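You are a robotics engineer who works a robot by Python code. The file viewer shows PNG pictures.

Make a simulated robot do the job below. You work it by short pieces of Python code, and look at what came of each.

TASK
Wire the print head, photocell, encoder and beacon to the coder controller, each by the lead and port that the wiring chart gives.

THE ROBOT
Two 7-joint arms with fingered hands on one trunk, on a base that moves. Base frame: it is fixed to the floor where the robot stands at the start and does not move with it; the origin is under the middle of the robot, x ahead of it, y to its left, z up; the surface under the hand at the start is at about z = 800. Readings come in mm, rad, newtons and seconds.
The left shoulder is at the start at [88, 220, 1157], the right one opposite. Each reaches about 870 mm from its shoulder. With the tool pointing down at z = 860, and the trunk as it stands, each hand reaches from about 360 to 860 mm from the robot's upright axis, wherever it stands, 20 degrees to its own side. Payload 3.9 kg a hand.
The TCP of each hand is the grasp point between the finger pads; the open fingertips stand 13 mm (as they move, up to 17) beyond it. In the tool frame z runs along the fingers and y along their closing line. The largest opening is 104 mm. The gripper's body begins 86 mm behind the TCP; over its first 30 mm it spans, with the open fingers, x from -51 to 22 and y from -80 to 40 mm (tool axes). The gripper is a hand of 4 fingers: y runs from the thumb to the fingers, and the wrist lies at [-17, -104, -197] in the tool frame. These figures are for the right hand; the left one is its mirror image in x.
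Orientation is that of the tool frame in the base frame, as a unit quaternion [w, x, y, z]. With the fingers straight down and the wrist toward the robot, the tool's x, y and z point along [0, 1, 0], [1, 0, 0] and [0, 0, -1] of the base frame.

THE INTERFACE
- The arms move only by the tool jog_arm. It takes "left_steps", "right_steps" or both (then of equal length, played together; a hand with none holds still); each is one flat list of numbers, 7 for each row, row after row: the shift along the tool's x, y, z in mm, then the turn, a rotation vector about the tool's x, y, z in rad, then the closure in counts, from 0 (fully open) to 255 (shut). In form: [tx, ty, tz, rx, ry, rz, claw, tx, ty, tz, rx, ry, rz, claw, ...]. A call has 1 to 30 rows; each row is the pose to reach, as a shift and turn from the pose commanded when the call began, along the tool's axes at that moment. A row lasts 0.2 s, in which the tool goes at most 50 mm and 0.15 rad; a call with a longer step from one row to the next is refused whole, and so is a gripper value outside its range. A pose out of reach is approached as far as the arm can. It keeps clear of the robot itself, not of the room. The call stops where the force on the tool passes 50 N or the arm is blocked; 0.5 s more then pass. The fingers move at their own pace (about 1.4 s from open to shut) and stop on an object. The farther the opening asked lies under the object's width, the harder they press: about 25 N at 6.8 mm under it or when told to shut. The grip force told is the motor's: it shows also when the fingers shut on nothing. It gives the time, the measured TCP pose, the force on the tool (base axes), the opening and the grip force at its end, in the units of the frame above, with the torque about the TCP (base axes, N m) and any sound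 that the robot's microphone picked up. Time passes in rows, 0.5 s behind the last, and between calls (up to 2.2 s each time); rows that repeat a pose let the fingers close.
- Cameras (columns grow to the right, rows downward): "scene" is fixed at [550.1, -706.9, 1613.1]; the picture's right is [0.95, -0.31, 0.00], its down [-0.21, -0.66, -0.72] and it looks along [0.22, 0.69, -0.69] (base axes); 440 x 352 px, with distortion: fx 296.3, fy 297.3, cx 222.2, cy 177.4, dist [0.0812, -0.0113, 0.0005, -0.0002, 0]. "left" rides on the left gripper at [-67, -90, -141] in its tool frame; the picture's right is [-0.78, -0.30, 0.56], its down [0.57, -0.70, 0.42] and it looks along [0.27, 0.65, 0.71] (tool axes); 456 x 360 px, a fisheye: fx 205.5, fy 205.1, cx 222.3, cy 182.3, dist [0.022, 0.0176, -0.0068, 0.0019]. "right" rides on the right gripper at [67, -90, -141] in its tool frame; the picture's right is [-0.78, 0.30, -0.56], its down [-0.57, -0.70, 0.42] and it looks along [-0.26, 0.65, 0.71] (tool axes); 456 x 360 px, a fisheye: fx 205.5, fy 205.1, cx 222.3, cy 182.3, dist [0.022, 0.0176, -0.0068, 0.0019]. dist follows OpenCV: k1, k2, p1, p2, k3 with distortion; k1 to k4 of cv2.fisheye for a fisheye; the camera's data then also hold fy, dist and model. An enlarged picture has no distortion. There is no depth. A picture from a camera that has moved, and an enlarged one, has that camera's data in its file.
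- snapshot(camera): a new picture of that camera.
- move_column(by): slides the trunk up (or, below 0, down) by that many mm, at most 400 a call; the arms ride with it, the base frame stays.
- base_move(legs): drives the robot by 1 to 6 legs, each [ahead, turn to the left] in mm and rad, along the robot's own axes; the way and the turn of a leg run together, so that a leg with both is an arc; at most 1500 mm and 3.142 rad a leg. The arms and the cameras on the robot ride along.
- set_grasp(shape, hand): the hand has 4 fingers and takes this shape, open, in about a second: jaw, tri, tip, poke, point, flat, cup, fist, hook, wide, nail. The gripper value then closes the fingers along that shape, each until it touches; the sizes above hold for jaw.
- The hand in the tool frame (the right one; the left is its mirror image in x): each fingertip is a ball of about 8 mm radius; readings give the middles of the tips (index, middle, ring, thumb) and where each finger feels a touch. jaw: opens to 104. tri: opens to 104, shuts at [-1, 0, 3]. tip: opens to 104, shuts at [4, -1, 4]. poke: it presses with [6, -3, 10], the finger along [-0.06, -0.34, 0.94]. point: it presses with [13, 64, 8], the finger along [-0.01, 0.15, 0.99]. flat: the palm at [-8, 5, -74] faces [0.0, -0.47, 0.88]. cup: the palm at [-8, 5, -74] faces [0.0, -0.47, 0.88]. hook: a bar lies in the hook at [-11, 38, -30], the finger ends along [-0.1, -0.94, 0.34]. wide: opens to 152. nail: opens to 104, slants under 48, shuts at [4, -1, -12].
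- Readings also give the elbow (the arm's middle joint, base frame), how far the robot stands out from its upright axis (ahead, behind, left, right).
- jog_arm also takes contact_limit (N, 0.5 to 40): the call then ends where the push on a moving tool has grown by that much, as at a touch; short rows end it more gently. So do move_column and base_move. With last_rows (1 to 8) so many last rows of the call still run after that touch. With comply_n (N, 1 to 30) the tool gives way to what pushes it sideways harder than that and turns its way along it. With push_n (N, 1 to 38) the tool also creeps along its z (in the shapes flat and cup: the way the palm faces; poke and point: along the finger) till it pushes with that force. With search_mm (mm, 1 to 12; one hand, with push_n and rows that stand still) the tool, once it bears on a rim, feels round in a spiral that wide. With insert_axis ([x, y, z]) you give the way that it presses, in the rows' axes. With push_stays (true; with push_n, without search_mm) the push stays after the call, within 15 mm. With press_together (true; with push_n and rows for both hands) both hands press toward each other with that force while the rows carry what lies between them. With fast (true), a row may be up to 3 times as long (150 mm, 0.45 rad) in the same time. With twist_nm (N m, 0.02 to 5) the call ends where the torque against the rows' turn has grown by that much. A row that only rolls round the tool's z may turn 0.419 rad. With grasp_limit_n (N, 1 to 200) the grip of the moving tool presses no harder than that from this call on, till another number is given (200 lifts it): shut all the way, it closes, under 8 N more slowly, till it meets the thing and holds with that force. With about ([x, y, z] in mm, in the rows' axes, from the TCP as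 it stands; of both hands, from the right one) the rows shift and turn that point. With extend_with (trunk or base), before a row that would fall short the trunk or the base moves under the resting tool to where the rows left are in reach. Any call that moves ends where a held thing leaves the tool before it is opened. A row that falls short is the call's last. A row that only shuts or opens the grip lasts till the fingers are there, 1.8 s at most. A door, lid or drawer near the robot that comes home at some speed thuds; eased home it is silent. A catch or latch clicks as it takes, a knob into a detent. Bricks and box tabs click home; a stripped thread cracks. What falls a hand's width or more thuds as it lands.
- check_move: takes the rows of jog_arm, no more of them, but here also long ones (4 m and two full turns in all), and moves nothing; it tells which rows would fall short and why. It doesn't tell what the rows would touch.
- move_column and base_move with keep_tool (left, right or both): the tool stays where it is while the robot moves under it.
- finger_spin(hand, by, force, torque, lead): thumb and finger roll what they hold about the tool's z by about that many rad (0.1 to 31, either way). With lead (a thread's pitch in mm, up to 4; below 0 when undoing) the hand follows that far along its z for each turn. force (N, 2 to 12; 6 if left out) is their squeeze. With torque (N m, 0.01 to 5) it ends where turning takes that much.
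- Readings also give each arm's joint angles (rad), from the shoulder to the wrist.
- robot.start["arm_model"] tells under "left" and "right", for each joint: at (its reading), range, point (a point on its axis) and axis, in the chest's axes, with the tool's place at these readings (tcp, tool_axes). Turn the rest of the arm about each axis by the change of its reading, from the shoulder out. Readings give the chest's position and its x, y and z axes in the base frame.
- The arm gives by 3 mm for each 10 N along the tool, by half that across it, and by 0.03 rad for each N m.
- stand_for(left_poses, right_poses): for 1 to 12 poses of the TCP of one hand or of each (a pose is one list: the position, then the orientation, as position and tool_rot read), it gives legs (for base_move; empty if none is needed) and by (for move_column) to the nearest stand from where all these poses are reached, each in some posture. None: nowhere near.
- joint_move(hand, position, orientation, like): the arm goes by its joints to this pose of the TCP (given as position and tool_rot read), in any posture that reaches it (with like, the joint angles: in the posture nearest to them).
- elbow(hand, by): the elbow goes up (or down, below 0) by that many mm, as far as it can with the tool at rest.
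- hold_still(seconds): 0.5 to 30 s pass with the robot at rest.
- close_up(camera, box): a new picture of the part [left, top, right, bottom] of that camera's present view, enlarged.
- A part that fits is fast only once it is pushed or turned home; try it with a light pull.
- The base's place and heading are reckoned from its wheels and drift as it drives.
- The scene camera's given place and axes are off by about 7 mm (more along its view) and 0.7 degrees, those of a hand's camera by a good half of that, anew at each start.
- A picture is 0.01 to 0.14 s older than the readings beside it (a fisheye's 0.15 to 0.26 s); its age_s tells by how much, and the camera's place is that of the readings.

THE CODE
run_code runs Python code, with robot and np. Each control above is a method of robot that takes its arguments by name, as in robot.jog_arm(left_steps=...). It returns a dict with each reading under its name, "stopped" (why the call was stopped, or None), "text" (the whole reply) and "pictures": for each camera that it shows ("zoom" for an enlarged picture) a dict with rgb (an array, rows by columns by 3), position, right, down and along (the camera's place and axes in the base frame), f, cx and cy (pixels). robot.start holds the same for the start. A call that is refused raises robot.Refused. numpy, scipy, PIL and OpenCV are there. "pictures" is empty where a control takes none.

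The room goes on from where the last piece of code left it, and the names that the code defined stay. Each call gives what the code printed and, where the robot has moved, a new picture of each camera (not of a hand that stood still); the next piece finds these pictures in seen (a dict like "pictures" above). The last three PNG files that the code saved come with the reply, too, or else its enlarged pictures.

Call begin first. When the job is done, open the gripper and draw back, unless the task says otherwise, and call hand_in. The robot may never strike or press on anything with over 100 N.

Request:
begin()

```text
The code runs in /workdir/runs/start0.
time_s: 0.0
left_position: [546.1, 178.2, 1173.4]
left_tool_rot: [-0.001, 0.707, 0.708, 0.0]
left_contact_force: [-0.5, 0.1, 0.1]
left_wrist_torque: [0.02, -0.01, 0.03]
left_finger_gap: 103.6
left_grip_force: 0.1
left_shape: jaw
left_fingertips: [[-12.0, 58.6, 3.4], [11.2, 59.8, 4.3], [34.9, 59.9, -0.2], [0.3, -60.2, 0.4]]
left_joint angles: [1.051, 0.892, -0.307, 2.094, 1.031, -2.011, 0.93]
left_elbow: [314.5, 394.2, 1110.3]
right_position: [552.5, -250.8, 1231.7]
right_tool_rot: [0.0, 0.707, 0.707, 0.0]
right_contact_force: [0.0, -0.1, -0.1]
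right_wrist_torque: [0.01, -0.01, 0.0]
right_finger_gap: 103.4
right_grip_force: 0.1
right_shape: jaw
right_fingertips: [[11.7, 59.1, 4.0], [-11.6, 60.1, 3.7], [-35.1, 58.1, -0.9], [0.2, -60.2, 1.2]]
right_joint angles: [1.365, 1.388, -0.574, 1.592, -1.707, 1.679, -2.646]
right_elbow: [241.7, -455.3, 1233.3]
trunk travel left (down, up): [-600.0, 340.0]
robot x, y, heading: [1.2, 0.3, 0.001]
stands out: [629.0, 235.0, 473.0, 529.0]
chest position: [0.4, 0.6, 1145.9]
chest axes: [[1.0, 0.0, -0.0002], [0.0, 1.0, 0.0], [0.0002, 0.0, 1.0]]
at 0 s; pictures: scene, right, left
```

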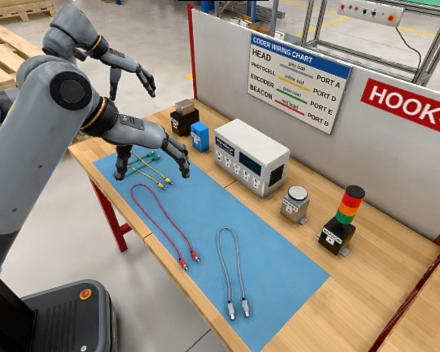

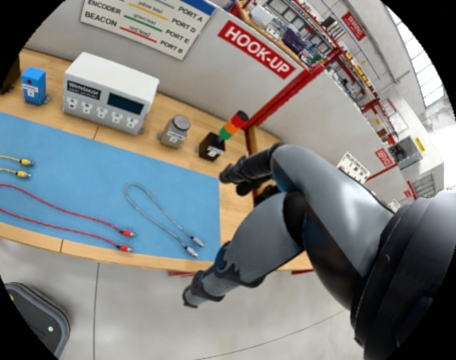

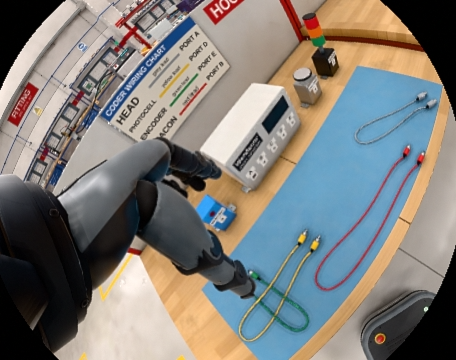

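```python
import numpy as np, cv2
from PIL import Image
print(robot.start.keys())
for k,v in robot.start['pictures'].items():
    print(k,{a:(b if a!='rgb' else b.shape) for a,b in v.items()})
r=robot.close_up(camera='scene',box=[240,25,360,140])
print(r['text'])
r=robot.close_up(camera='scene',box=[200,110,300,205])
r=robot.close_up(camera='scene',box=[270,170,380,270])
```

```text
dict_keys(['stopped', 'text', 'time_s', 'left_position', 'left_tool_rot', 'left_contact_force', 'left_wrist_torque', 'left_finger_gap', 'left_grip_force', 'left_shape', 'left_fingertips', 'left_joint angles', 'left_elbow', 'right_position', 'right_tool_rot', 'right_contact_force', 'right_wrist_torque', 'right_finger_gap', 'right_grip_force', 'right_shape', 'right_fingertips', 'right_joint angles', 'right_elbow', 'trunk travel left (down, up)', 'robot x, y, heading', 'stands out', 'chest position', 'chest axes', 'pictures', 'arm_model'])
scene {'position': array([ 550.1, -706.9, 1613.1]), 'right': array([ 0.9517, -0.3071,  0.    ]), 'down': array([-0.2123, -0.6579, -0.7226]), 'along': array([ 0.2219,  0.6877, -0.6913]), 'f': 296.3, 'cx': 222.2, 'cy': 177.4, 'fy': 297.3, 'dist': array([ 0.0812, -0.0113,  0.0005, -0.0002,  0.    ]), 'model': 'radial', 'age_s': 0.06, 'rgb': (352, 440, 3)}
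right {'position': array([ 461.6, -184.3, 1372.2]), 'right': array([ 0.2975, -0.7754,  0.5572]), 'down': array([-0.6998, -0.574 , -0.4251]), 'along': array([ 0.6495, -0.2634, -0.7133]), 'f': 205.5, 'cx': 222.3, 'cy': 182.3, 'fy': 205.1, 'dist': array([ 0.022 ,  0.0176, -0.0068,  0.0019]), 'model': 'fisheye', 'age_s': 0.242, 'rgb': (360, 456, 3)}
left {'position': array([ 456.8,  111.6, 1313.3]), 'right': array([-0.2967, -0.7754, -0.5574]), 'down': array([-0.7017,  0.573 , -0.4236]), 'along': array([ 0.6478,  0.2653, -0.7141]), 'f': 205.5, 'cx': 222.3, 'cy': 182.3, 'fy': 205.1, 'dist': array([ 0.022 ,  0.0176, -0.0068,  0.0019]), 'model': 'fisheye', 'age_s': 0.201, 'rgb': (360, 456, 3)}
3.12 times; it has an f, cx and cy of its own
at 0 s; pictures: 002_zoom.png, 003_zoom.png, 004_zoom.png
```

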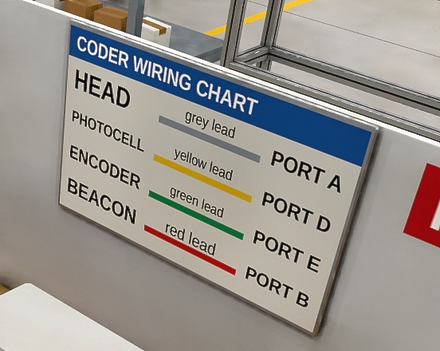

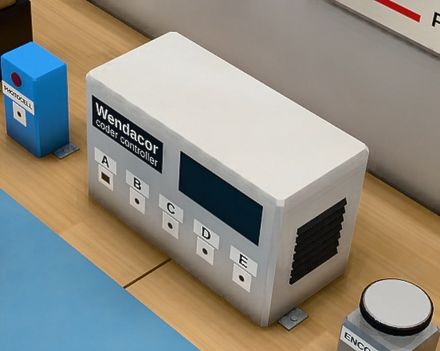

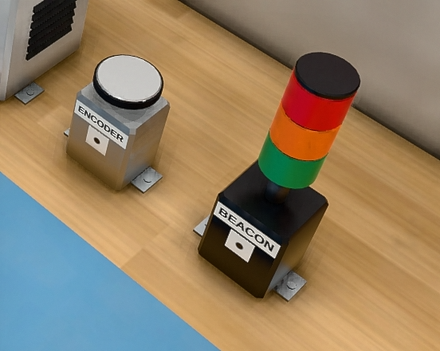

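```python
r=robot.close_up(camera='scene',box=[200,270,274,330])
r=robot.close_up(camera='scene',box=[155,225,229,285])
r=robot.close_up(camera='scene',box=[155,92,229,160])
print(r['pictures']['zoom'].keys())
print(robot.start['arm_model'])
```

```text
dict_keys(['position', 'right', 'down', 'along', 'f', 'cx', 'cy', 'age_s', 'rgb'])
{'left': {'at': [1.05121, 0.89256, -0.30718, 2.09492, 1.03079, -2.0101, 0.93009], 'range': [[-1.15192, 2.96706], [-0.40143, 2.56563], [-2.56563, 2.56563], [0.03491, 2.51327], [-2.86234, 2.86234], [-2.00713, 2.00713], [-3.00197, 3.00197]], 'point': [[69.8, 153.6, 0.1], [87.6, 220.0, 10.0], [150.1, 276.9, -9.9], [314.3, 395.8, -37.1], [361.3, 326.7, 39.0], [441.6, 195.4, 222.9], [474.7, 195.4, 179.0]], 'axis': [[0.0001, -0.9554, -0.2955], [0.4964, -0.2565, 0.8293], [-0.7201, -0.6552, 0.2284], [0.3121, -0.5997, -0.7368], [-0.1763, 0.7256, -0.6652], [-0.6402, -0.5978, -0.4824], [-0.6018, -0.0001, 0.7987]], 'slides': [False, False, False, False, False, False, False], 'tcp': [546.0, 178.6, 26.3], 'tool_axes': [[-0.0001, 1.0, 0.0], [1.0, 0.0001, -0.0001], [-0.0001, 0.0, -1.0]]}, 'right': {'at': [1.36537, 1.38719, -0.57474, 1.59122, -1.70641, 1.67953, -2.64592], 'range': [[-1.15192, 2.96706], [-0.40143, 2.56563], [-2.56563, 2.56563], [0.03491, 2.51327], [-2.86234, 2.86234], [-2.00713, 2.00713], [-3.00197, 3.00197]], 'point': [[69.8, -153.5, 0.1], [89.9, -218.2, 15.7], [129.4, -294.0, 30.6], [240.6, -457.3, 83.6], [323.6, -431.5, 155.9], [446.9, -267.7, 280.4], [480.0, -267.7, 236.4]], 'axis': [[-0.0001, -0.9553, 0.2956], [-0.2039, -0.2893, -0.9353], [0.4551, -0.8738, 0.1711], [-0.6167, -0.1707, 0.7684], [0.6329, 0.4729, 0.613], [-0.3804, 0.8795, -0.2859], [0.6018, 0.0006, -0.7987]], 'slides': [False, False, False, False, False, False, False], 'tcp':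 [551.3, -250.8, 83.8], 'tool_axes': [[-0.0006, 1.0, 0.0003], [1.0, 0.0006, -0.0001], [-0.0001, 0.0003, -1.0]]}}
at 0 s; pictures: 005_zoom.png, 006_zoom.png, 007_zoom.png
```

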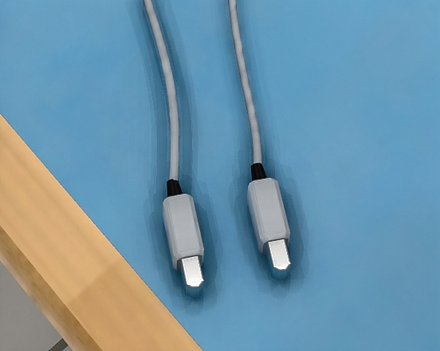

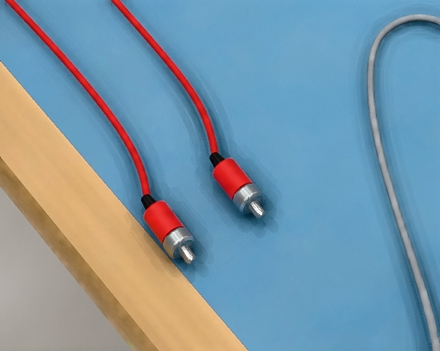

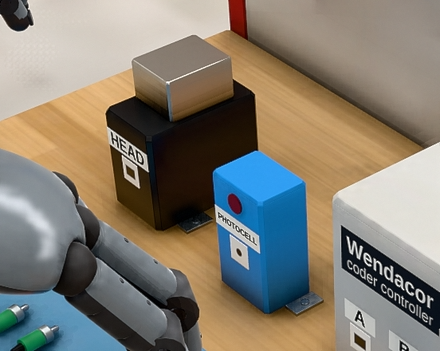

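```python
r=robot.close_up(camera='left',box=[220,210,350,350])
r=robot.close_up(camera='right',box=[50,60,170,150])
r=robot.close_up(camera='scene',box=[110,135,190,200])
```

```text
at 0 s; pictures: 008_zoom.png, 009_zoom.png, 010_zoom.png
```

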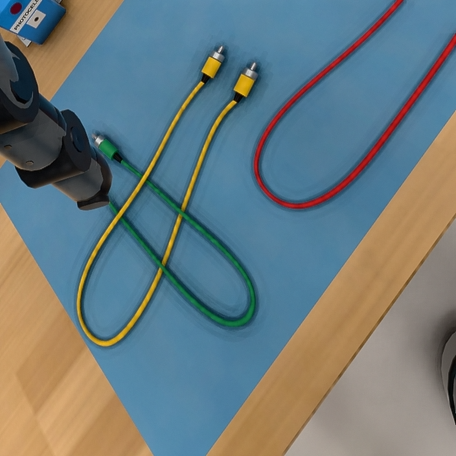

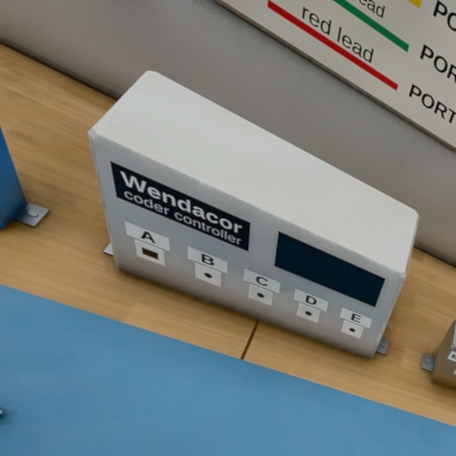

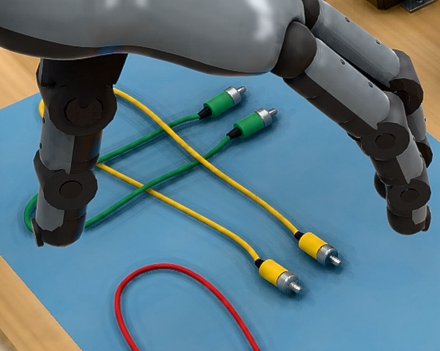

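```python
from scipy.spatial.transform import Rotation as Rot
def ray(p,u,v):
    f=p['f']; fy=p.get('fy',f)
    if p.get('model')=='fisheye':
        K=np.array([[f,0,p['cx']],[0,fy,p['cy']],[0,0,1.]])
        xd=(u-p['cx'])/f; yd=(v-p['cy'])/fy
        td=np.hypot(xd,yd); k=p['dist']; t=td
        for i in range(20):
            t=td/(1+k[0]*t**2+k[1]*t**4+k[2]*t**6+k[3]*t**8)
        s=np.sin(t)/max(td,1e-9)
        d=np.array([xd*s,yd*s,np.cos(t)])
    elif p.get('model')=='radial':
        K=np.array([[f,0,p['cx']],[0,fy,p['cy']],[0,0,1.]])
        x=cv2.undistortPoints(np.array([[[u,v]]],float),K,np.array(p['dist'],float))[0,0]
        d=np.array([x[0],x[1],1.])
    else:
        d=np.array([(u-p['cx'])/f,(v-p['cy'])/fy,1.])
    D=d[0]*np.array(p['right'])+d[1]*np.array(p['down'])+d[2]*np.array(p['along'])
    return np.array(p['position'],float),D/np.linalg.norm(D)
def proj(p,X):
    d=np.array(X,float)-p['position']
    c=np.array([d@p['right'],d@p['down'],d@p['along']])
    f=p['f']; fy=p.get('fy',f)
    if p.get('model')=='fisheye':
        r=np.hypot(c[0],c[1]); t=np.arctan2(r,c[2]); k=p['dist']
        td=t*(1+k[0]*t**2+k[1]*t**4+k[2]*t**6+k[3]*t**8)
        return np.array([p['cx']+f*td*c[0]/r,p['cy']+fy*td*c[1]/r])
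    x,y=c[0]/c[2],c[1]/c[2]
    if p.get('model')=='radial':
        k=p['dist']; r2=x*x+y*y; s=1+k[0]*r2+k[1]*r2**2+k[4]*r2**3
        x,y=x*s+2*k[2]*x*y+k[3]*(r2+2*x*x), y*s+k[2]*(r2+2*y*y)+2*k[3]*x*y
    return np.array([p['cx']+f*x,p['cy']+fy*y])
def onplane(p,u,v,val,ax=2):
    o,d=ray(p,u,v); return o+d*(val-o[ax])/d[ax]
def tri(rays):
    A=np.zeros((3,3));b=np.zeros(3)
    for o,d in rays:
        M=np.eye(3)-np.outer(d,d);A+=M;b+=M@o
    X=np.linalg.solve(A,b)
    return X,[round(float(np.linalg.norm(np.cross(X-o,d))),2) for o,d in rays]
np.set_printoptions(precision=2,suppress=True,linewidth=150)
P0=robot.start['pictures']
S,Rr,L=P0['scene'],P0['right'],P0['left']
for n,pts in dict(grey1=[(S,232,312),(Rr,193,251),(L,428,104)],grey2=[(S,245.5,309),(Rr,199,242),(L,420,96)],red1=[(S,183,265),(Rr,122,248),(L,421,158)],red2=[(S,194.5,256),(Rr,126,233),(L,407,150)],yel1=[(S,161,185),(Rr,23,174),(L,315,243)],yel2=[(S,168.5,180.5),(Rr,26,162),(L,302,238)]).items():
    print(n,tri([ray(*a) for a in pts]),[onplane(*a,807) for a in pts])
for nm in ['scene','right','left']:
    Image.fromarray(P0[nm]['rgb']).resize((P0[nm]['rgb'].shape[1]*3,P0[nm]['rgb'].shape[0]*3),Image.LANCZOS).save(nm+'_big.png')
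```

```text
grey1 (array([ 684.42, -394.97,  792.39]), [5.98, 3.53, 8.13]) [array([ 676.08, -400.87,  807.  ]), array([ 677.45, -392.88,  807.  ]), array([ 685.5 , -378.11,  807.  ])]
grey2 (array([ 720.56, -400.26,  796.52]), [5.49, 3.75, 8.07]) [array([ 712.84, -404.59,  807.  ]), array([ 714.01, -399.53,  807.  ]), array([ 722.85, -387.55,  807.  ])]
red1 (array([ 583.04, -214.38,  792.62]), [4.69, 8.55, 7.1]) [array([ 581.42, -228.26,  807.  ]), array([ 575.76, -206.39,  807.  ]), array([ 585.4 , -210.91,  807.  ])]
red2 (array([ 623.58, -200.26,  798.53]), [3.86, 6.45, 6.26]) [array([ 621.25, -209.7 ,  807.  ]), array([ 617.39, -194.81,  807.  ]), array([ 626.74, -199.2 ,  807.  ])]
yel1 (array([575.92, 143.14, 795.85]), [3.78, 4.71, 5.63]) [array([573.54, 126.99, 807.  ]), array([570.54, 140.39, 807.  ]), array([578.96, 141.73, 807.  ])]
yel2 (array([608.11, 166.32, 790.13]), [4.44, 5.36, 4.77]) [array([605.11, 142.54, 807.  ]), array([601.63, 161.33, 807.  ]), array([607.84, 163.31, 807.  ])]
at 0 s; pictures: scene_big.png, right_big.png, left_big.png
```

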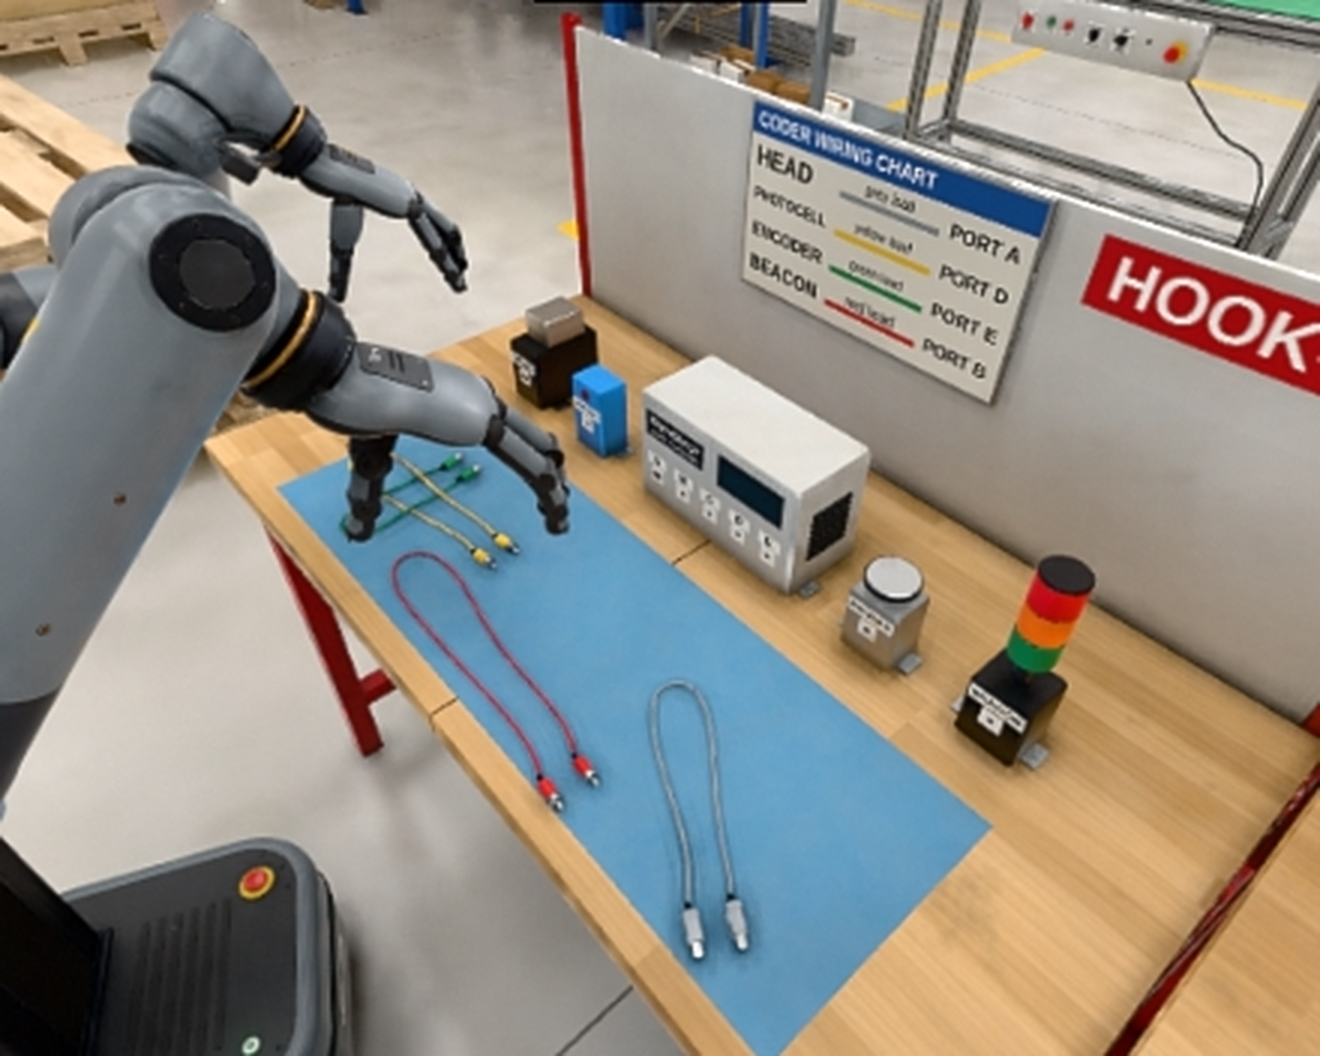

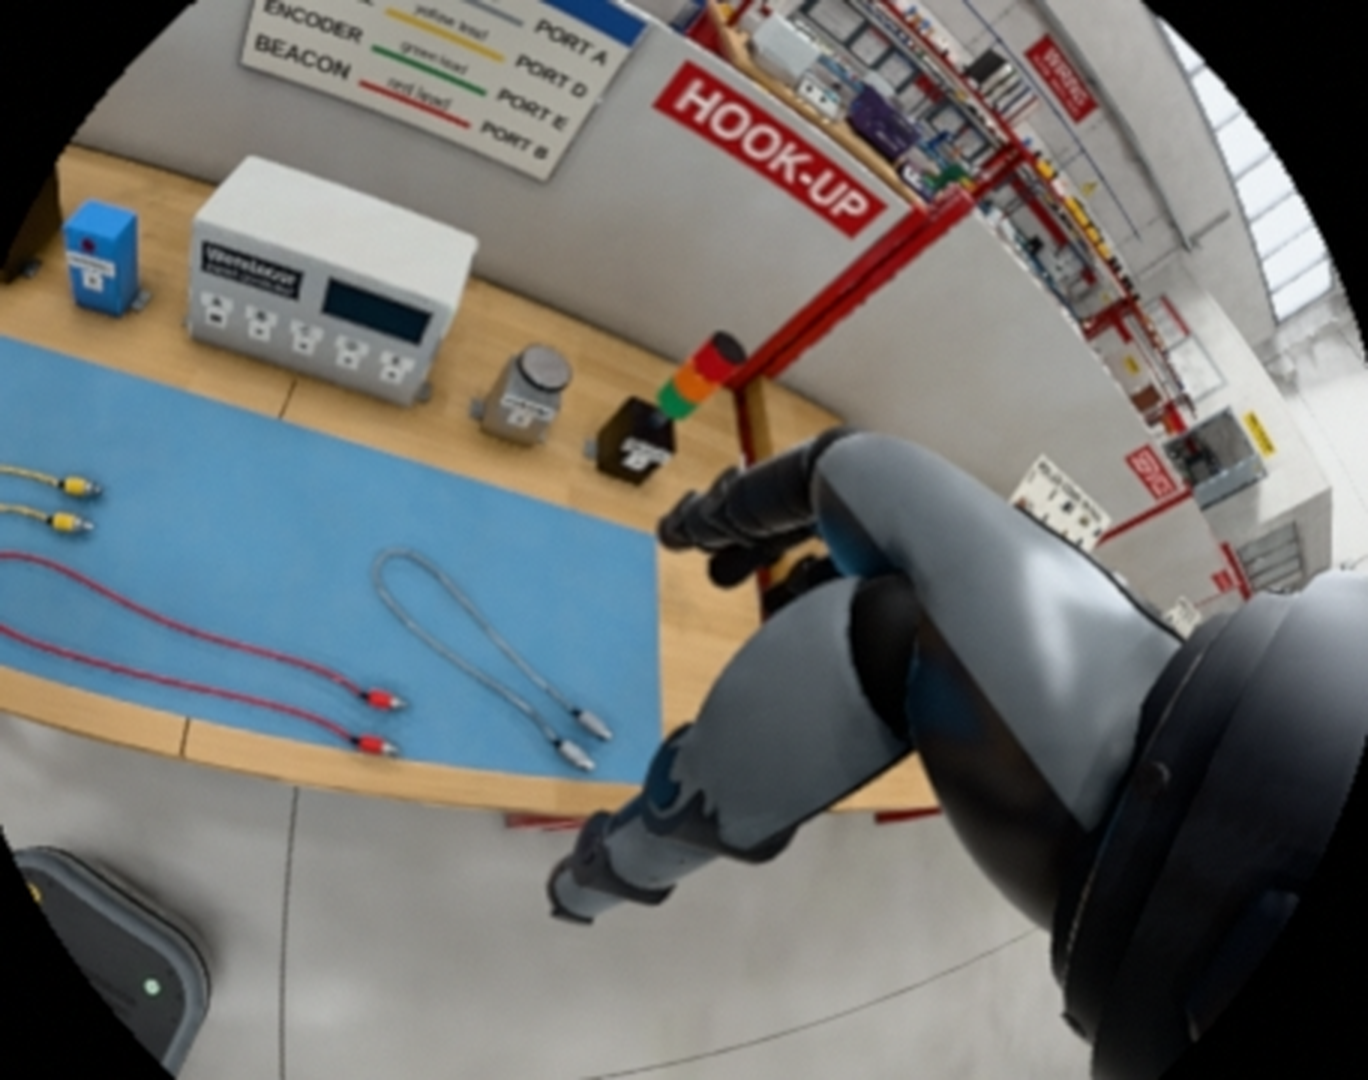

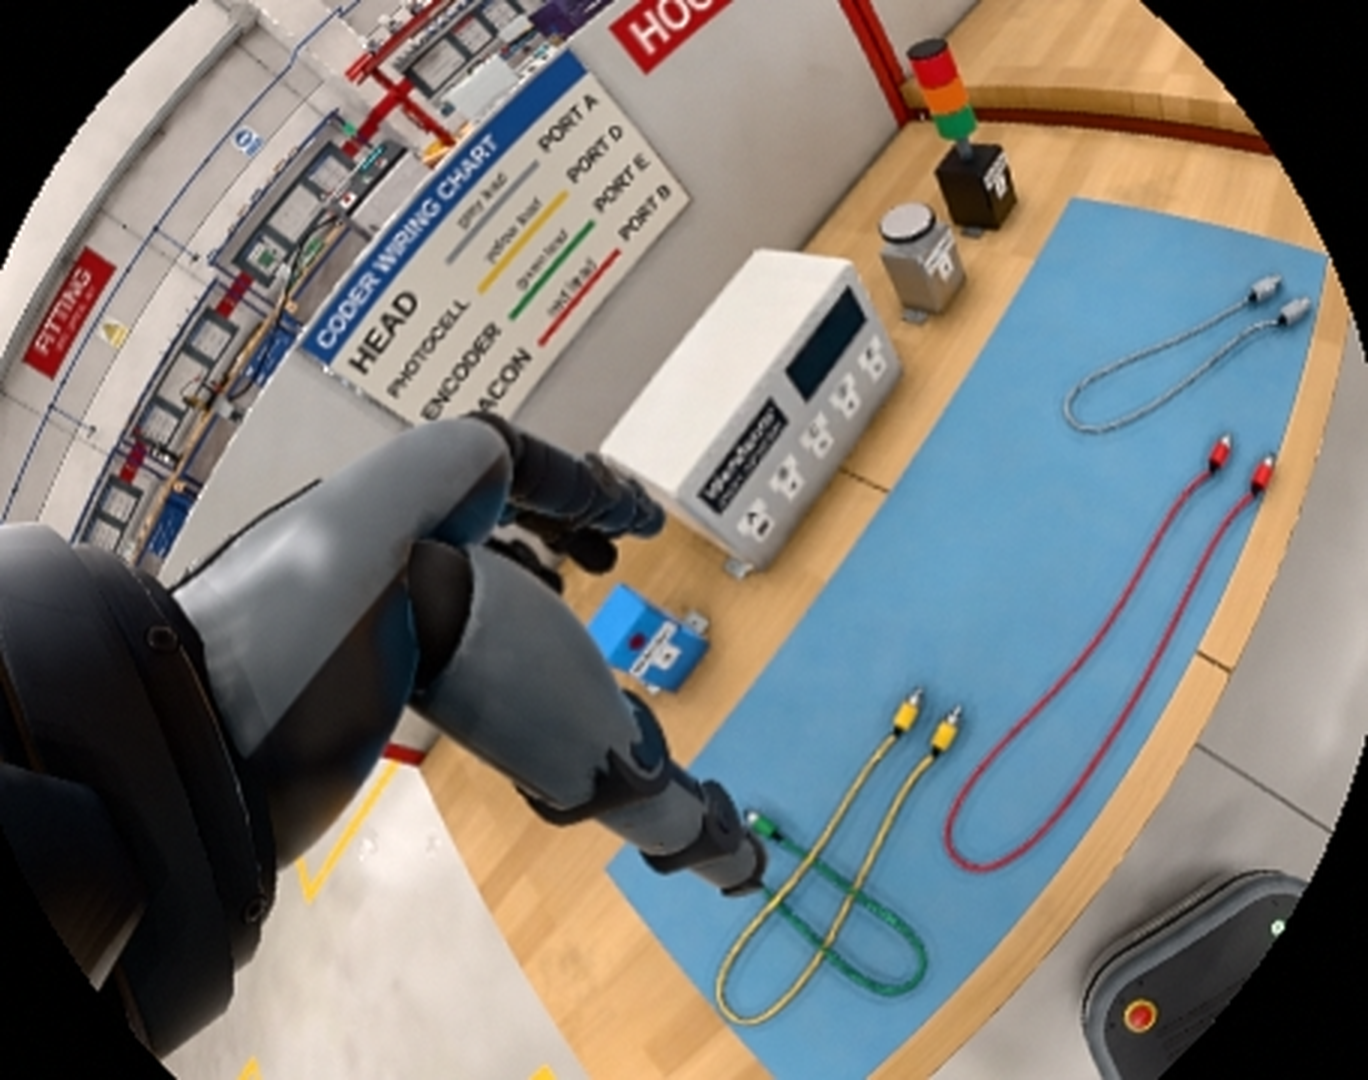

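```python
def T3(*a): return tri([ray(p,u/3-1/3,v/3-1/3) for p,u,v in a])
print('A',T3((S,656,474),(Rr,217,316),(L,762,523)))
print('B',T3((S,682,492),(Rr,260,331),(L,793,482)))
print('C',T3((S,709,511),(Rr,304,344),(L,822,442)))
print('D',T3((S,738,532),(Rr,348,359),(L,851,400)))
print('E',T3((S,768,554),(Rr,393,373),(L,878,362)))
print('enc',T3((S,867,630),(Rr,520,420),(L,944,268)))
print('bea',T3((S,990,720),(Rr,638,462),(L,1001,182)))
print('pho',T3((S,586,420),(Rr,92,279),(L,668,657)))
print('matcorner',T3((S,992,826),(Rr,657,534),(L,1073,198)))
print('matcorner2',T3((S,277,487),(L,880,1078)))
for nm,uv in dict(e1=(205,440),e2=(432,712),e3=(735,1056),head=(524,378),m=(277,487),m2=(992,826)).items():
    print(nm,onplane(S,uv[0]/3,uv[1]/3,795))
def plen(p,pts,z=800):
    X=np.array([onplane(p,u/3,v/3,z) for u,v in pts]); return np.linalg.norm(np.diff(X,axis=0),axis=1).sum(),X
print(plen(S,[(540,778),(520,735),(470,675),(420,618),(394,580),(400,556),(425,552),(455,573),(490,625),(540,692),(575,755)]))
print(plen(S,[(690,905),(683,840),(662,780),(652,715),(660,688),(682,682),(704,700),(715,770),(720,850),(731,897)]))
print(plen(L,[(895,738),(850,795),(810,862),(750,925),(720,990),(740,1022),(785,1000),(830,940),(865,870),(890,805),(935,757)]))
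```

```text
A (array([824.21, 183.81, 845.4 ]), [10.0, 5.28, 7.59])
B (array([845.01, 136.87, 844.19]), [8.1, 4.27, 6.89])
C (array([866.18,  90.2 , 844.  ]), [7.54, 3.92, 5.92])
D (array([886.37,  40.69, 845.5 ]), [7.27, 4.7, 6.63])
E (array([906.99,  -7.79, 846.28]), [7.25, 4.64, 6.05])
enc (array([ 971.01, -149.44,  839.12]), [7.01, 1.5, 6.72])
bea (array([1030.35, -298.42,  845.62]), [6.5, 2.15, 6.92])
pho (array([761.39, 329.28, 844.14]), [7.38, 5.57, 4.57])
matcorner (array([ 995.54, -378.39,  791.83]), [5.78, 2.91, 3.15])
matcorner2 (array([347.75, 294.36, 845.05]), [7.71, 7.71])
e1 [231.73 498.38 795.  ]
e2 [482.13 -83.65 795.  ]
e3 [ 677.38 -493.39  795.  ]
head [703.72 519.8  795.  ]
m [327.35 358.5  795.  ]
m2 [ 988.25 -384.39  795.  ]
(np.float64(791.3668397579338), array([[ 576.99, -202.64,  800.  ],
       [ 567.25, -146.04,  800.  ],
       [ 528.86,  -50.84,  800.  ],
       [ 485.36,   51.85,  800.  ],
       [ 462.12,  124.58,  800.  ],
       [ 473.34,  164.94,  800.  ],
       [ 504.25,  162.48,  800.  ],
       [ 535.27,  113.32,  800.  ],
       [ 562.45,   15.09,  800.  ],
       [ 598.77,  -98.29,  800.  ],
       [ 617.09, -187.84,  800.  ]]))
(np.float64(521.8695649429327), array([[ 680.92, -371.05,  800.  ],
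       [ 694.62, -310.63,  800.  ],
       [ 694.71, -243.49,  800.  ],
       [ 708.08, -165.66,  800.  ],
       [ 727.08, -134.41,  800.  ],
       [ 753.07, -134.2 ,  800.  ],
       [ 768.43, -164.6 ,  800.  ],
       [ 750.13, -249.34,  800.  ],
       [ 725.14, -330.88,  800.  ],
       [ 719.13, -375.69,  800.  ]]))
(np.float64(600.739720139627), array([[596.95, 181.97, 800.  ],
       [573.52, 238.2 , 800.  ],
       [537.59, 294.42, 800.  ],
       [508.48, 367.94, 800.  ],
       [462.62, 418.28, 800.  ],
       [429.09, 410.32, 800.  ],
       [434.99, 362.55, 800.  ],
       [469.08, 305.11, 800.  ],
       [510.33, 253.8 , 800.  ],
       [549.03, 211.58, 800.  ],
       [564.88, 160.54, 800.  ]]))
at 0 s; pictures: none, as the robot has not moved
```

```python
print('estop',T3((S,256,880),(L,1141,1015)))
print('led',T3((S,251,1045),(L,1277,927),(Rr,152,987)))
for uv in [(300,850),(335,900),(345,1000),(250,840)]:
    print(onplane(S,uv[0]/3,uv[1]/3,250))
ST=dict(robot.start)
GR={'left':0,'right':0}
def upd(r):
    for k,v in r.items():
        if k not in('pictures',): ST[k]=v
    return r
def q2R(q): return Rot.from_quat([q[1],q[2],q[3],q[0]]).as_matrix()
def R2q(R):
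    q=Rot.from_matrix(R).as_quat(); return [float(q[3]),float(q[0]),float(q[1]),float(q[2])]
def pose(h): return np.array(ST[h+'_position'],float),q2R(ST[h+'_tool_rot'])
def brief(h,r=None):
    r=r or ST
    print(h,'pos',np.array(r[h+'_position']),'F',np.array(r[h+'_contact_force']),'gap',r[h+'_finger_gap'],'grip',r[h+'_grip_force'],'q',np.array(r[h+'_joint angles']),'stop',r.get('stopped'))
def rows_to(h,p,R,g=None,step=30,rstep=0.1,n=None):
    p0,R0=pose(h)
    d=R0.T@(np.array(p,float)-p0); w=Rot.from_matrix(R0.T@R).as_rotvec()
    n=n or max(1,int(np.ceil(np.linalg.norm(d)/step)),int(np.ceil(np.linalg.norm(w)/rstep)))
    g=GR[h] if g is None else g
    return [list(d*i/n)+list(w*i/n)+[g] for i in range(1,n+1)]
def flat(rows): return [float(x) for r in rows for x in r]
def go(h,p=None,R=None,g=None,step=30,rstep=0.1,quiet=False,**kw):
    p0,R0=pose(h)
    p=p0 if p is None else np.array(p,float); R=R0 if R is None else R
    if g is not None: GR[h]=g
    while True:
        rows=rows_to(h,p,R,None,step,rstep)
        r=upd(robot.jog_arm(**{h+'_steps':flat(rows[:30])},**kw))
        if r['stopped'] or len(rows)<=30: break
    if not quiet or r['stopped']: brief(h,r)
    return r
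def chk(h,p,R):
    rows=rows_to(h,p,R,step=100,rstep=0.3)
    return robot.check_move(**{h+'_steps':flat(rows)})['text']
r=upd(robot.set_grasp(shape='tip',hand='right'));print(r['text'])
r=upd(robot.set_grasp(shape='nail',hand='left'))
r=upd(robot.jog_arm(left_steps=[0,0,0,0,0,0,215],right_steps=[0,0,0,0,0,0,215]));print(r['text'])
GR={'left':215,'right':215}
r=robot.close_up(camera='scene',box=[80,80,220,200])
r=robot.close_up(camera='scene',box=[70,20,180,110])
```

```text
estop (array([140.71, 118.96, 232.37]), [1.76, 1.76])
led (array([ 139.06, -117.38,  230.3 ]), [2.17, 4.38, 5.45])
[209.25 134.97 250.  ]
[258.12  34.97 250.  ]
[ 266.48 -114.01  250.  ]
[135.21 178.24 250.  ]
time_s: 0.9
left_position: [546.0, 178.2, 1173.5]
left_tool_rot: [-0.001, 0.707, 0.708, 0.0]
left_contact_force: [0.6, 0.1, -0.2]
left_wrist_torque: [0.0, -0.02, 0.0]
left_finger_gap: 103.6
left_grip_force: 0.1
left_shape: jaw
left_fingertips: [[-12.0, 58.6, 3.4], [11.2, 59.8, 4.3], [34.9, 59.9, -0.2], [0.3, -60.2, 0.4]]
left_joint angles: [1.051, 0.892, -0.307, 2.094, 1.031, -2.011, 0.93]
left_elbow: [314.5, 394.2, 1110.3]
right_position: [552.4, -250.8, 1231.8]
right_tool_rot: [0.0, 0.707, 0.707, 0.0]
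right_contact_force: [0.0, -0.1, -0.5]
right_wrist_torque: [0.01, 0.0, -0.01]
right_finger_gap: 98.4
right_grip_force: 0.0
right_shape: tip
right_fingertips: [[11.7, 57.5, 3.3], [-11.2, -3.4, -41.6], [-30.4, -6.4, -50.8], [0.2, -60.2, 1.2]]
right_joint angles: [1.365, 1.388, -0.574, 1.592, -1.707, 1.679, -2.646]
right_elbow: [241.7, -455.3, 1233.3]
trunk travel left (down, up): [-600.0, 340.0]
robot x, y, heading: [1.2, 0.3, 0.001]
stands out: [624.0, 235.0, 473.0, 529.0]
chest position: [0.4, 0.6, 1145.9]
chest axes: [[1.0, 0.0, -0.0001], [0.0, 1.0, 0.0], [0.0001, 0.0, 1.0]]
time_s: 4.1
left_position: [546.0, 178.2, 1173.5]
left_tool_rot: [-0.001, 0.707, 0.708, 0.0]
left_contact_force: [-0.3, -0.9, 0.3]
left_mean force: [-0.06, -0.03, -0.17]
left_wrist_torque: [-0.01, 0.04, 0.01]
left_finger_gap: 16.0
left_grip_force: 0.0
left_shape: nail
left_fingertips: [[-9.1, 15.4, -11.6], [10.7, -4.6, -45.6], [29.2, -7.2, -54.3], [0.4, -16.8, -12.5]]
left_joint angles: [1.051, 0.892, -0.307, 2.094, 1.031, -2.011, 0.93]
left_elbow: [314.5, 394.2, 1110.3]
right_position: [552.4, -250.8, 1231.7]
right_tool_rot: [0.0, 0.707, 0.707, 0.0]
right_contact_force: [0.2, 0.2, 0.3]
right_mean force: [-0.01, 0.02, 0.03]
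right_wrist_torque: [0.0, 0.01, -0.02]
right_finger_gap: 14.6
right_grip_force: 0.0
right_shape: tip
right_fingertips: [[7.5, 15.4, 4.2], [-10.9, -3.3, -45.9], [-30.2, -7.9, -54.5], [-0.1, -16.2, 2.8]]
right_joint angles: [1.365, 1.388, -0.574, 1.592, -1.707, 1.679, -2.646]
right_elbow: [241.7, -455.3, 1233.3]
left joints allow a turn about the tool's z of: [2.269, -2.443]
right joints allow a turn about the tool's z of: [1.92, -0.175]
trunk travel left (down, up): [-600.0, 340.0]
robot x, y, heading: [1.2, 0.3, 0.001]
stands out: [605.0, 235.0, 473.0, 529.0]
chest position: [0.4, 0.6, 1145.9]
chest axes: [[1.0, 0.0, -0.0002], [0.0, 1.0, 0.0], [0.0002, 0.0, 1.0]]
at 4 s; pictures: scene, right, left, 014_zoom.png, 015_zoom.png
```

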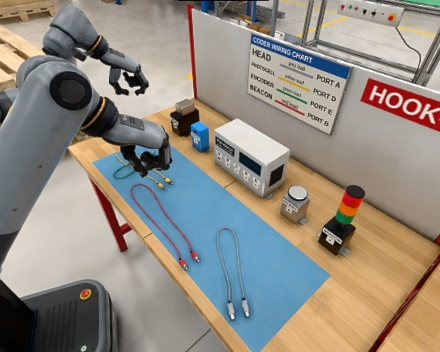

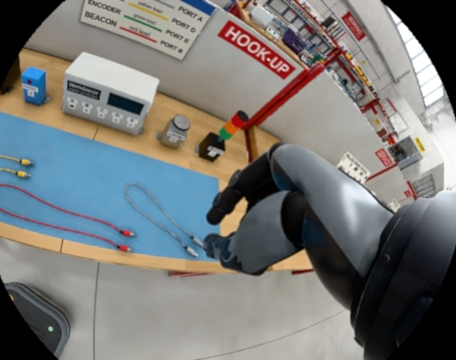

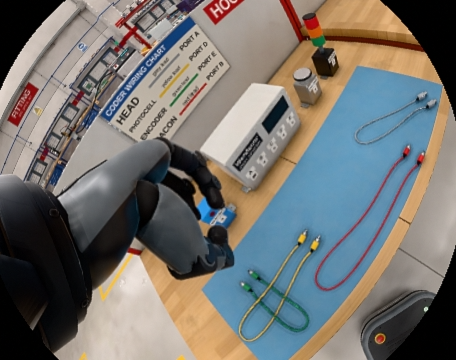

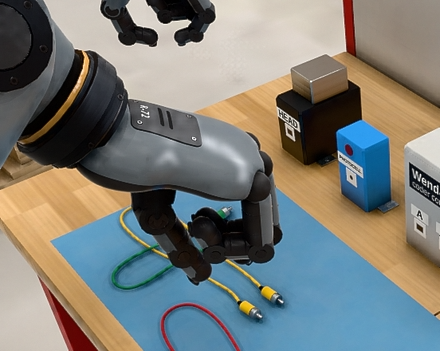

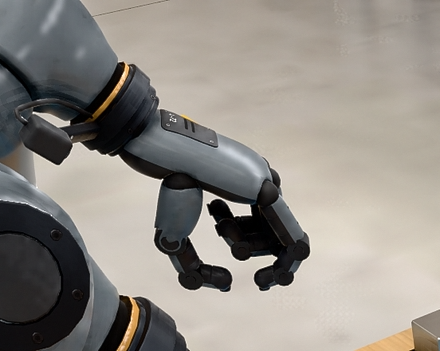

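```python
th=np.radians(23.2); U=np.array([np.cos(th),np.sin(th),0]); V=np.array([-np.sin(th),np.cos(th),0]); Z=np.array([0,0,1.])
tgt=120*U-260*V
hd=np.arctan2(tgt[1],tgt[0]); print(tgt,hd)
r=upd(robot.base_move(legs=[[0,float(hd)],[float(np.linalg.norm(tgt)),0],[0,float(th-hd)]]));print(r['text'])
```

```text
[ 212.72 -191.7     0.  ] -0.7334721647616743
time_s: 11.3
left_position: [644.6, 195.2, 1172.8]
left_tool_rot: [-0.001, 0.543, 0.84, 0.0]
left_contact_force: [-0.3, -0.1, 0.1]
left_wrist_torque: [0.01, 0.0, -0.02]
left_finger_gap: 16.0
left_grip_force: 0.1
left_shape: nail
left_fingertips: [[-9.1, 15.4, -11.6], [10.7, -4.6, -45.6], [29.2, -7.2, -54.3], [0.4, -16.8, -12.5]]
left_joint angles: [1.051, 0.892, -0.307, 2.094, 1.03, -2.011, 0.93]
left_elbow: [342.8, 295.1, 1112.6]
right_position: [826.4, -193.4, 1230.4]
right_tool_rot: [0.0, 0.542, 0.84, 0.0]
right_contact_force: [0.0, -0.2, 0.1]
right_wrist_torque: [0.02, -0.02, 0.0]
right_finger_gap: 15.0
right_grip_force: 0.0
right_shape: tip
right_fingertips: [[7.5, 15.4, 4.2], [-10.9, -3.3, -45.9], [-30.2, -7.9, -54.5], [-0.3, -16.9, 3.5]]
right_joint angles: [1.365, 1.388, -0.574, 1.592, -1.705, 1.679, -2.646]
right_elbow: [626.4, -511.0, 1231.6]
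trunk travel left (down, up): [-600.0, 340.0]
robot x, y, heading: [216.8, -191.0, 0.425]
stands out: [605.0, 237.0, 473.0, 529.0]
chest position: [220.2, -190.9, 1147.3]
chest axes: [[0.9115, 0.4112, -0.0002], [-0.4112, 0.9115, -0.0003], [0.0, 0.0003, 1.0]]
at 11 s; pictures: scene, right, left
```

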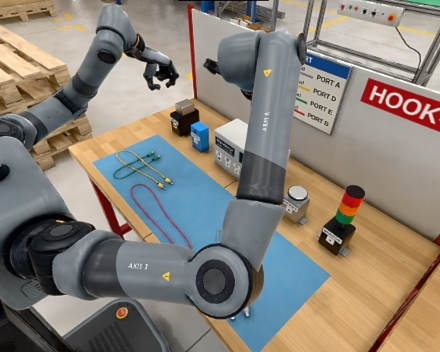

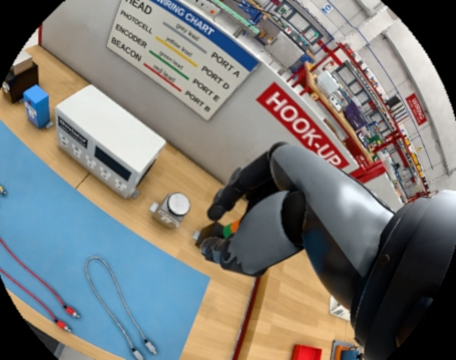

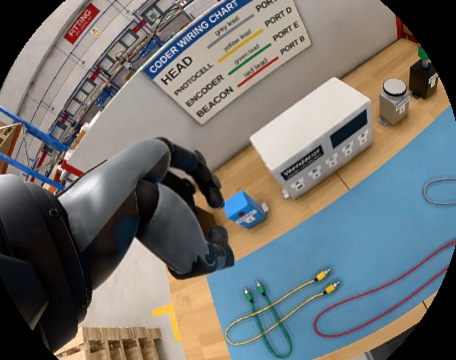

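```python
from scipy.optimize import least_squares
AM=robot.start['arm_model']
def Bp(u,v,z): return u*U+v*V+z*Z
def toB(p): p=np.array(p); return np.array([p@U,p@V,p[2]])
def fk(h,q,full=False):
    m=AM[h]; R=np.eye(3); t=np.zeros(3); pts=[]
    for i in range(7):
        a=np.array(m['axis'][i]); a=a/np.linalg.norm(a); c=np.array(m['point'][i])
        pts.append(R@c+t)
        Ri=Rot.from_rotvec(a*(q[i]-m['at'][i])).as_matrix()
        t=R@(c-Ri@c)+t; R=R@Ri
    C=np.array(ST['chest axes']).T; c0=np.array(ST['chest position'])
    p=C@(R@np.array(m['tcp'])+t)+c0; Rt=C@R@np.array(m['tool_axes']).T
    if full: return p,Rt,[C@x+c0 for x in pts]
    return p,Rt
for h in ['left','right']:
    p,R=fk(h,ST[h+'_joint angles']); print(p,pose(h)[0],Rot.from_matrix(R.T@pose(h)[1]).as_rotvec())
def ik(h,p,R,q0,wmid=0.5):
    rg=np.array(AM[h]['range']); mid=rg.mean(1); hw=(rg[:,1]-rg[:,0])/2
    def f(q):
        pp,RR=fk(h,q)
        return np.r_[(pp-p),200*Rot.from_matrix(RR.T@R).as_rotvec(),wmid*((q-mid)/hw)**3]
    s=least_squares(f,np.clip(q0,rg[:,0]+.01,rg[:,1]-.01),bounds=(rg[:,0],rg[:,1]),max_nfev=60)
    return s.x,np.linalg.norm(s.fun[:6]),np.min(hw-abs(s.x-mid))
def iks(h,p,R,n=12):
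    rg=np.array(AM[h]['range']); out=[]; rs=np.random.RandomState(0)
    for i in range(n):
        q,e,m=ik(h,p,R,rs.uniform(rg[:,0],rg[:,1])*0.8)
        if e<1 and not any(np.abs(q-o[0]).max()<0.4 for o in out): out.append((q,m))
    for q,m in out: print('  ',q,'margin %.2f'%m,'elbow',toB(fk(h,q,True)[2][3]))
    return out
def Rgrip(h,d,tilt,side=+1):
    # d: plug direction (horizontal). side=+1: index side toward d. tilt: fingers lean toward d
    d=np.array(d,float); d/=np.linalg.norm(d); a=np.radians(tilt)
    up=Z-d*(Z@d); up/=np.linalg.norm(up)
    z=np.sin(a)*d-np.cos(a)*up; x=np.cos(a)*d+np.sin(a)*up
    s=side*(1 if h=='right' else -1); x=s*x
    return np.c_[x,np.cross(z,x),z]
import time;t0=time.time()
for h,vs in [('right',[-681,-365,-208]),('left',[160,-157,-312])]:
    for v in vs:
        print(h,v); iks(h,Bp(805,v,845),Rgrip(h,U,15),8)
print(time.time()-t0)
```

```text
[ 644.46  196.73 1173.3 ] [ 644.6  195.2 1172.8] [0. 0. 0.]
[ 825.5  -192.78 1231.3 ] [ 826.4 -193.4 1230.4] [ 0. -0.  0.]
right -681
   [ 0.66  0.15  0.22  1.16 -0.58 -1.53  1.54] margin 0.48 elbow [ 412.34 -506.9   940.76]
   [ 0.93  1.07 -1.14  1.43  0.72 -1.5   2.33] margin 0.50 elbow [ 410.14 -688.43 1088.82]
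   [ 0.62  0.19  0.46  1.39  2.54  1.56 -1.92] margin 0.32 elbow [ 404.13 -525.24  936.24]
   [ 1.4   1.11 -1.69  1.11 -2.    1.24 -0.99] margin 0.76 elbow [ 442.39 -666.51 1179.17]
   [ 0.86 -0.14  0.79  1.11 -1.08 -1.29  1.34] margin 0.27 elbow [ 435.32 -426.4   970.79]
right -365
   [ 0.85 -0.09 -0.37  0.96 -0.4  -1.86  2.12] margin 0.15 elbow [ 431.04 -408.53  972.01]
   [ 1.42  0.49 -1.62  1.27  1.11 -1.68  2.8 ] margin 0.20 elbow [ 508.36 -508.93 1129.63]
   [ 0.81 -0.14  0.03  1.19  2.38  1.85 -1.43] margin 0.16 elbow [ 425.34 -407.24  966.1 ]
   [ 1.62  0.41 -1.85  0.87 -1.76  1.5  -0.65] margin 0.51 elbow [ 512.13 -473.67 1174.9 ]
right -208
left 160
   [ 0.68  0.16  0.16  1.12 -0.54 -1.52  1.56] margin 0.48 elbow [409.58  -8.53 946.71]
   [ 1.07  1.06 -1.34  1.4   0.82 -1.44  2.37] margin 0.57 elbow [ 412.99  162.9  1110.73]
   [ 0.66  0.17  0.44  1.35  2.53  1.55 -1.92] margin 0.33 elbow [402.74   2.83 942.13]
   [ 1.41  1.04 -1.7   1.06 -1.99  1.23 -1.01] margin 0.77 elbow [ 439.35  139.51 1176.52]
   [ 0.89 -0.15  0.78  1.06 -1.1  -1.28  1.36] margin 0.25 elbow [433.21 -92.44 977.5 ]
left -157
   [ 0.89 -0.07 -0.46  0.92 -0.29 -1.86  2.16] margin 0.15 elbow [ 432.75 -105.63  981.37]
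   [ 1.42  0.42 -1.61  1.21  1.09 -1.68  2.77] margin 0.23 elbow [ 500.07  -18.86 1123.84]
   [ 0.85 -0.15  0.01  1.13  2.4   1.84 -1.41] margin 0.17 elbow [ 424.74 -112.88  974.37]
   [ 1.63  0.35 -1.85  0.81 -1.75  1.49 -0.69] margin 0.52 elbow [ 503.83  -55.03 1171.39]
left -312
8.947460412979126
at 11 s; pictures: none, as the robot has not moved
```

```python
CAMP={'left':np.array([-67,-90,-141.]),'right':np.array([67,-90,-141.])}
Rd=np.c_[V,U,-Z]
def Rlook(pitch,yaw=0): return Rot.from_rotvec(Z*np.radians(yaw)).as_matrix()@Rot.from_rotvec(-V*np.radians(pitch)).as_matrix()@Rd
def lookpose(h,X,dist,pitch,yaw=0):
    R=Rlook(pitch,yaw); d=R@np.array([0,0.53,0.848])
    return X-d*dist-R@CAMP[h],R
VIEWS=[]
def snap(c):
    r=robot.snapshot(camera=c); return r['pictures'][c]
def zoom(c,X,half=38,cam=None):
    cam=cam or snap(c)
    u,v=proj(cam,X); H,W=cam['rgb'].shape[:2]
    u=np.clip(u,half,W-half); v=np.clip(v,half,H-half)
    z=robot.close_up(camera=c,box=[float(u-half),float(v-half),float(u+half),float(v+half)])['pictures']['zoom']
    z=dict(z); z['cam']=c
    if c!='scene': z['tool']=pose(c)
    VIEWS.append(z); z['id']=len(VIEWS)-1
    return z
def show(zs,name='m.png',cols=3,scale=1,marks=None):
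    ims=[]
    for z in zs:
        im=np.ascontiguousarray(z['rgb']).copy()
        if scale!=1: im=cv2.resize(im,None,fx=scale,fy=scale,interpolation=cv2.INTER_CUBIC)
        if marks is not None:
            for X in marks:
                u,v=(proj(z,X)+0.5)*scale-0.5
                if abs(u)<5000 and abs(v)<5000: cv2.drawMarker(im,(int(round(u)),int(round(v))),(255,0,255),cv2.MARKER_CROSS,9,1)
        cv2.putText(im,str(z.get('id','')),(3,14),0,0.5,(255,0,0),1)
        ims.append(im)
    H=max(i.shape[0] for i in ims);W=max(i.shape[1] for i in ims); cols=min(cols,len(ims))
    out=np.zeros((H*((len(ims)+cols-1)//cols),W*cols,3),np.uint8)
    for k,i in enumerate(ims): out[k//cols*H:k//cols*H+i.shape[0],k%cols*W:k%cols*W+i.shape[1]]=i
    Image.fromarray(out).save(name)
PORT={n:Bp(830,v,845) for n,v in dict(head=160,pho=2,A=-157,B=-208,C=-259,D=-312,E=-365,enc=-521,bea=-681).items()}
p,R=lookpose('left',PORT['A'],300,30); print(toB(p)); print(chk('left',p,R))
r=go('left',p,R)
c=snap('left')
show([zoom('left',PORT[n],30,c) for n in ['A','B','C','D']],cols=2)
```

```text
[713.54 -90.   908.71]
every row is in reach
left fingertips at the last pose, as now bent (base frame): [[701.0, 192.0, 927.0], [663.0, 198.0, 947.0], [649.0, 213.0, 952.0], [672.0, 190.0, 912.0]]
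left pos [691.3 196.7 909.7] F [-0.3  1.3 -0.2] gap 16.0 grip 0.0 q [ 0.32  0.94 -0.76  2.15 -0.2  -1.04  1.26] stop None
at 14 s; pictures: scene, left, m.png
```

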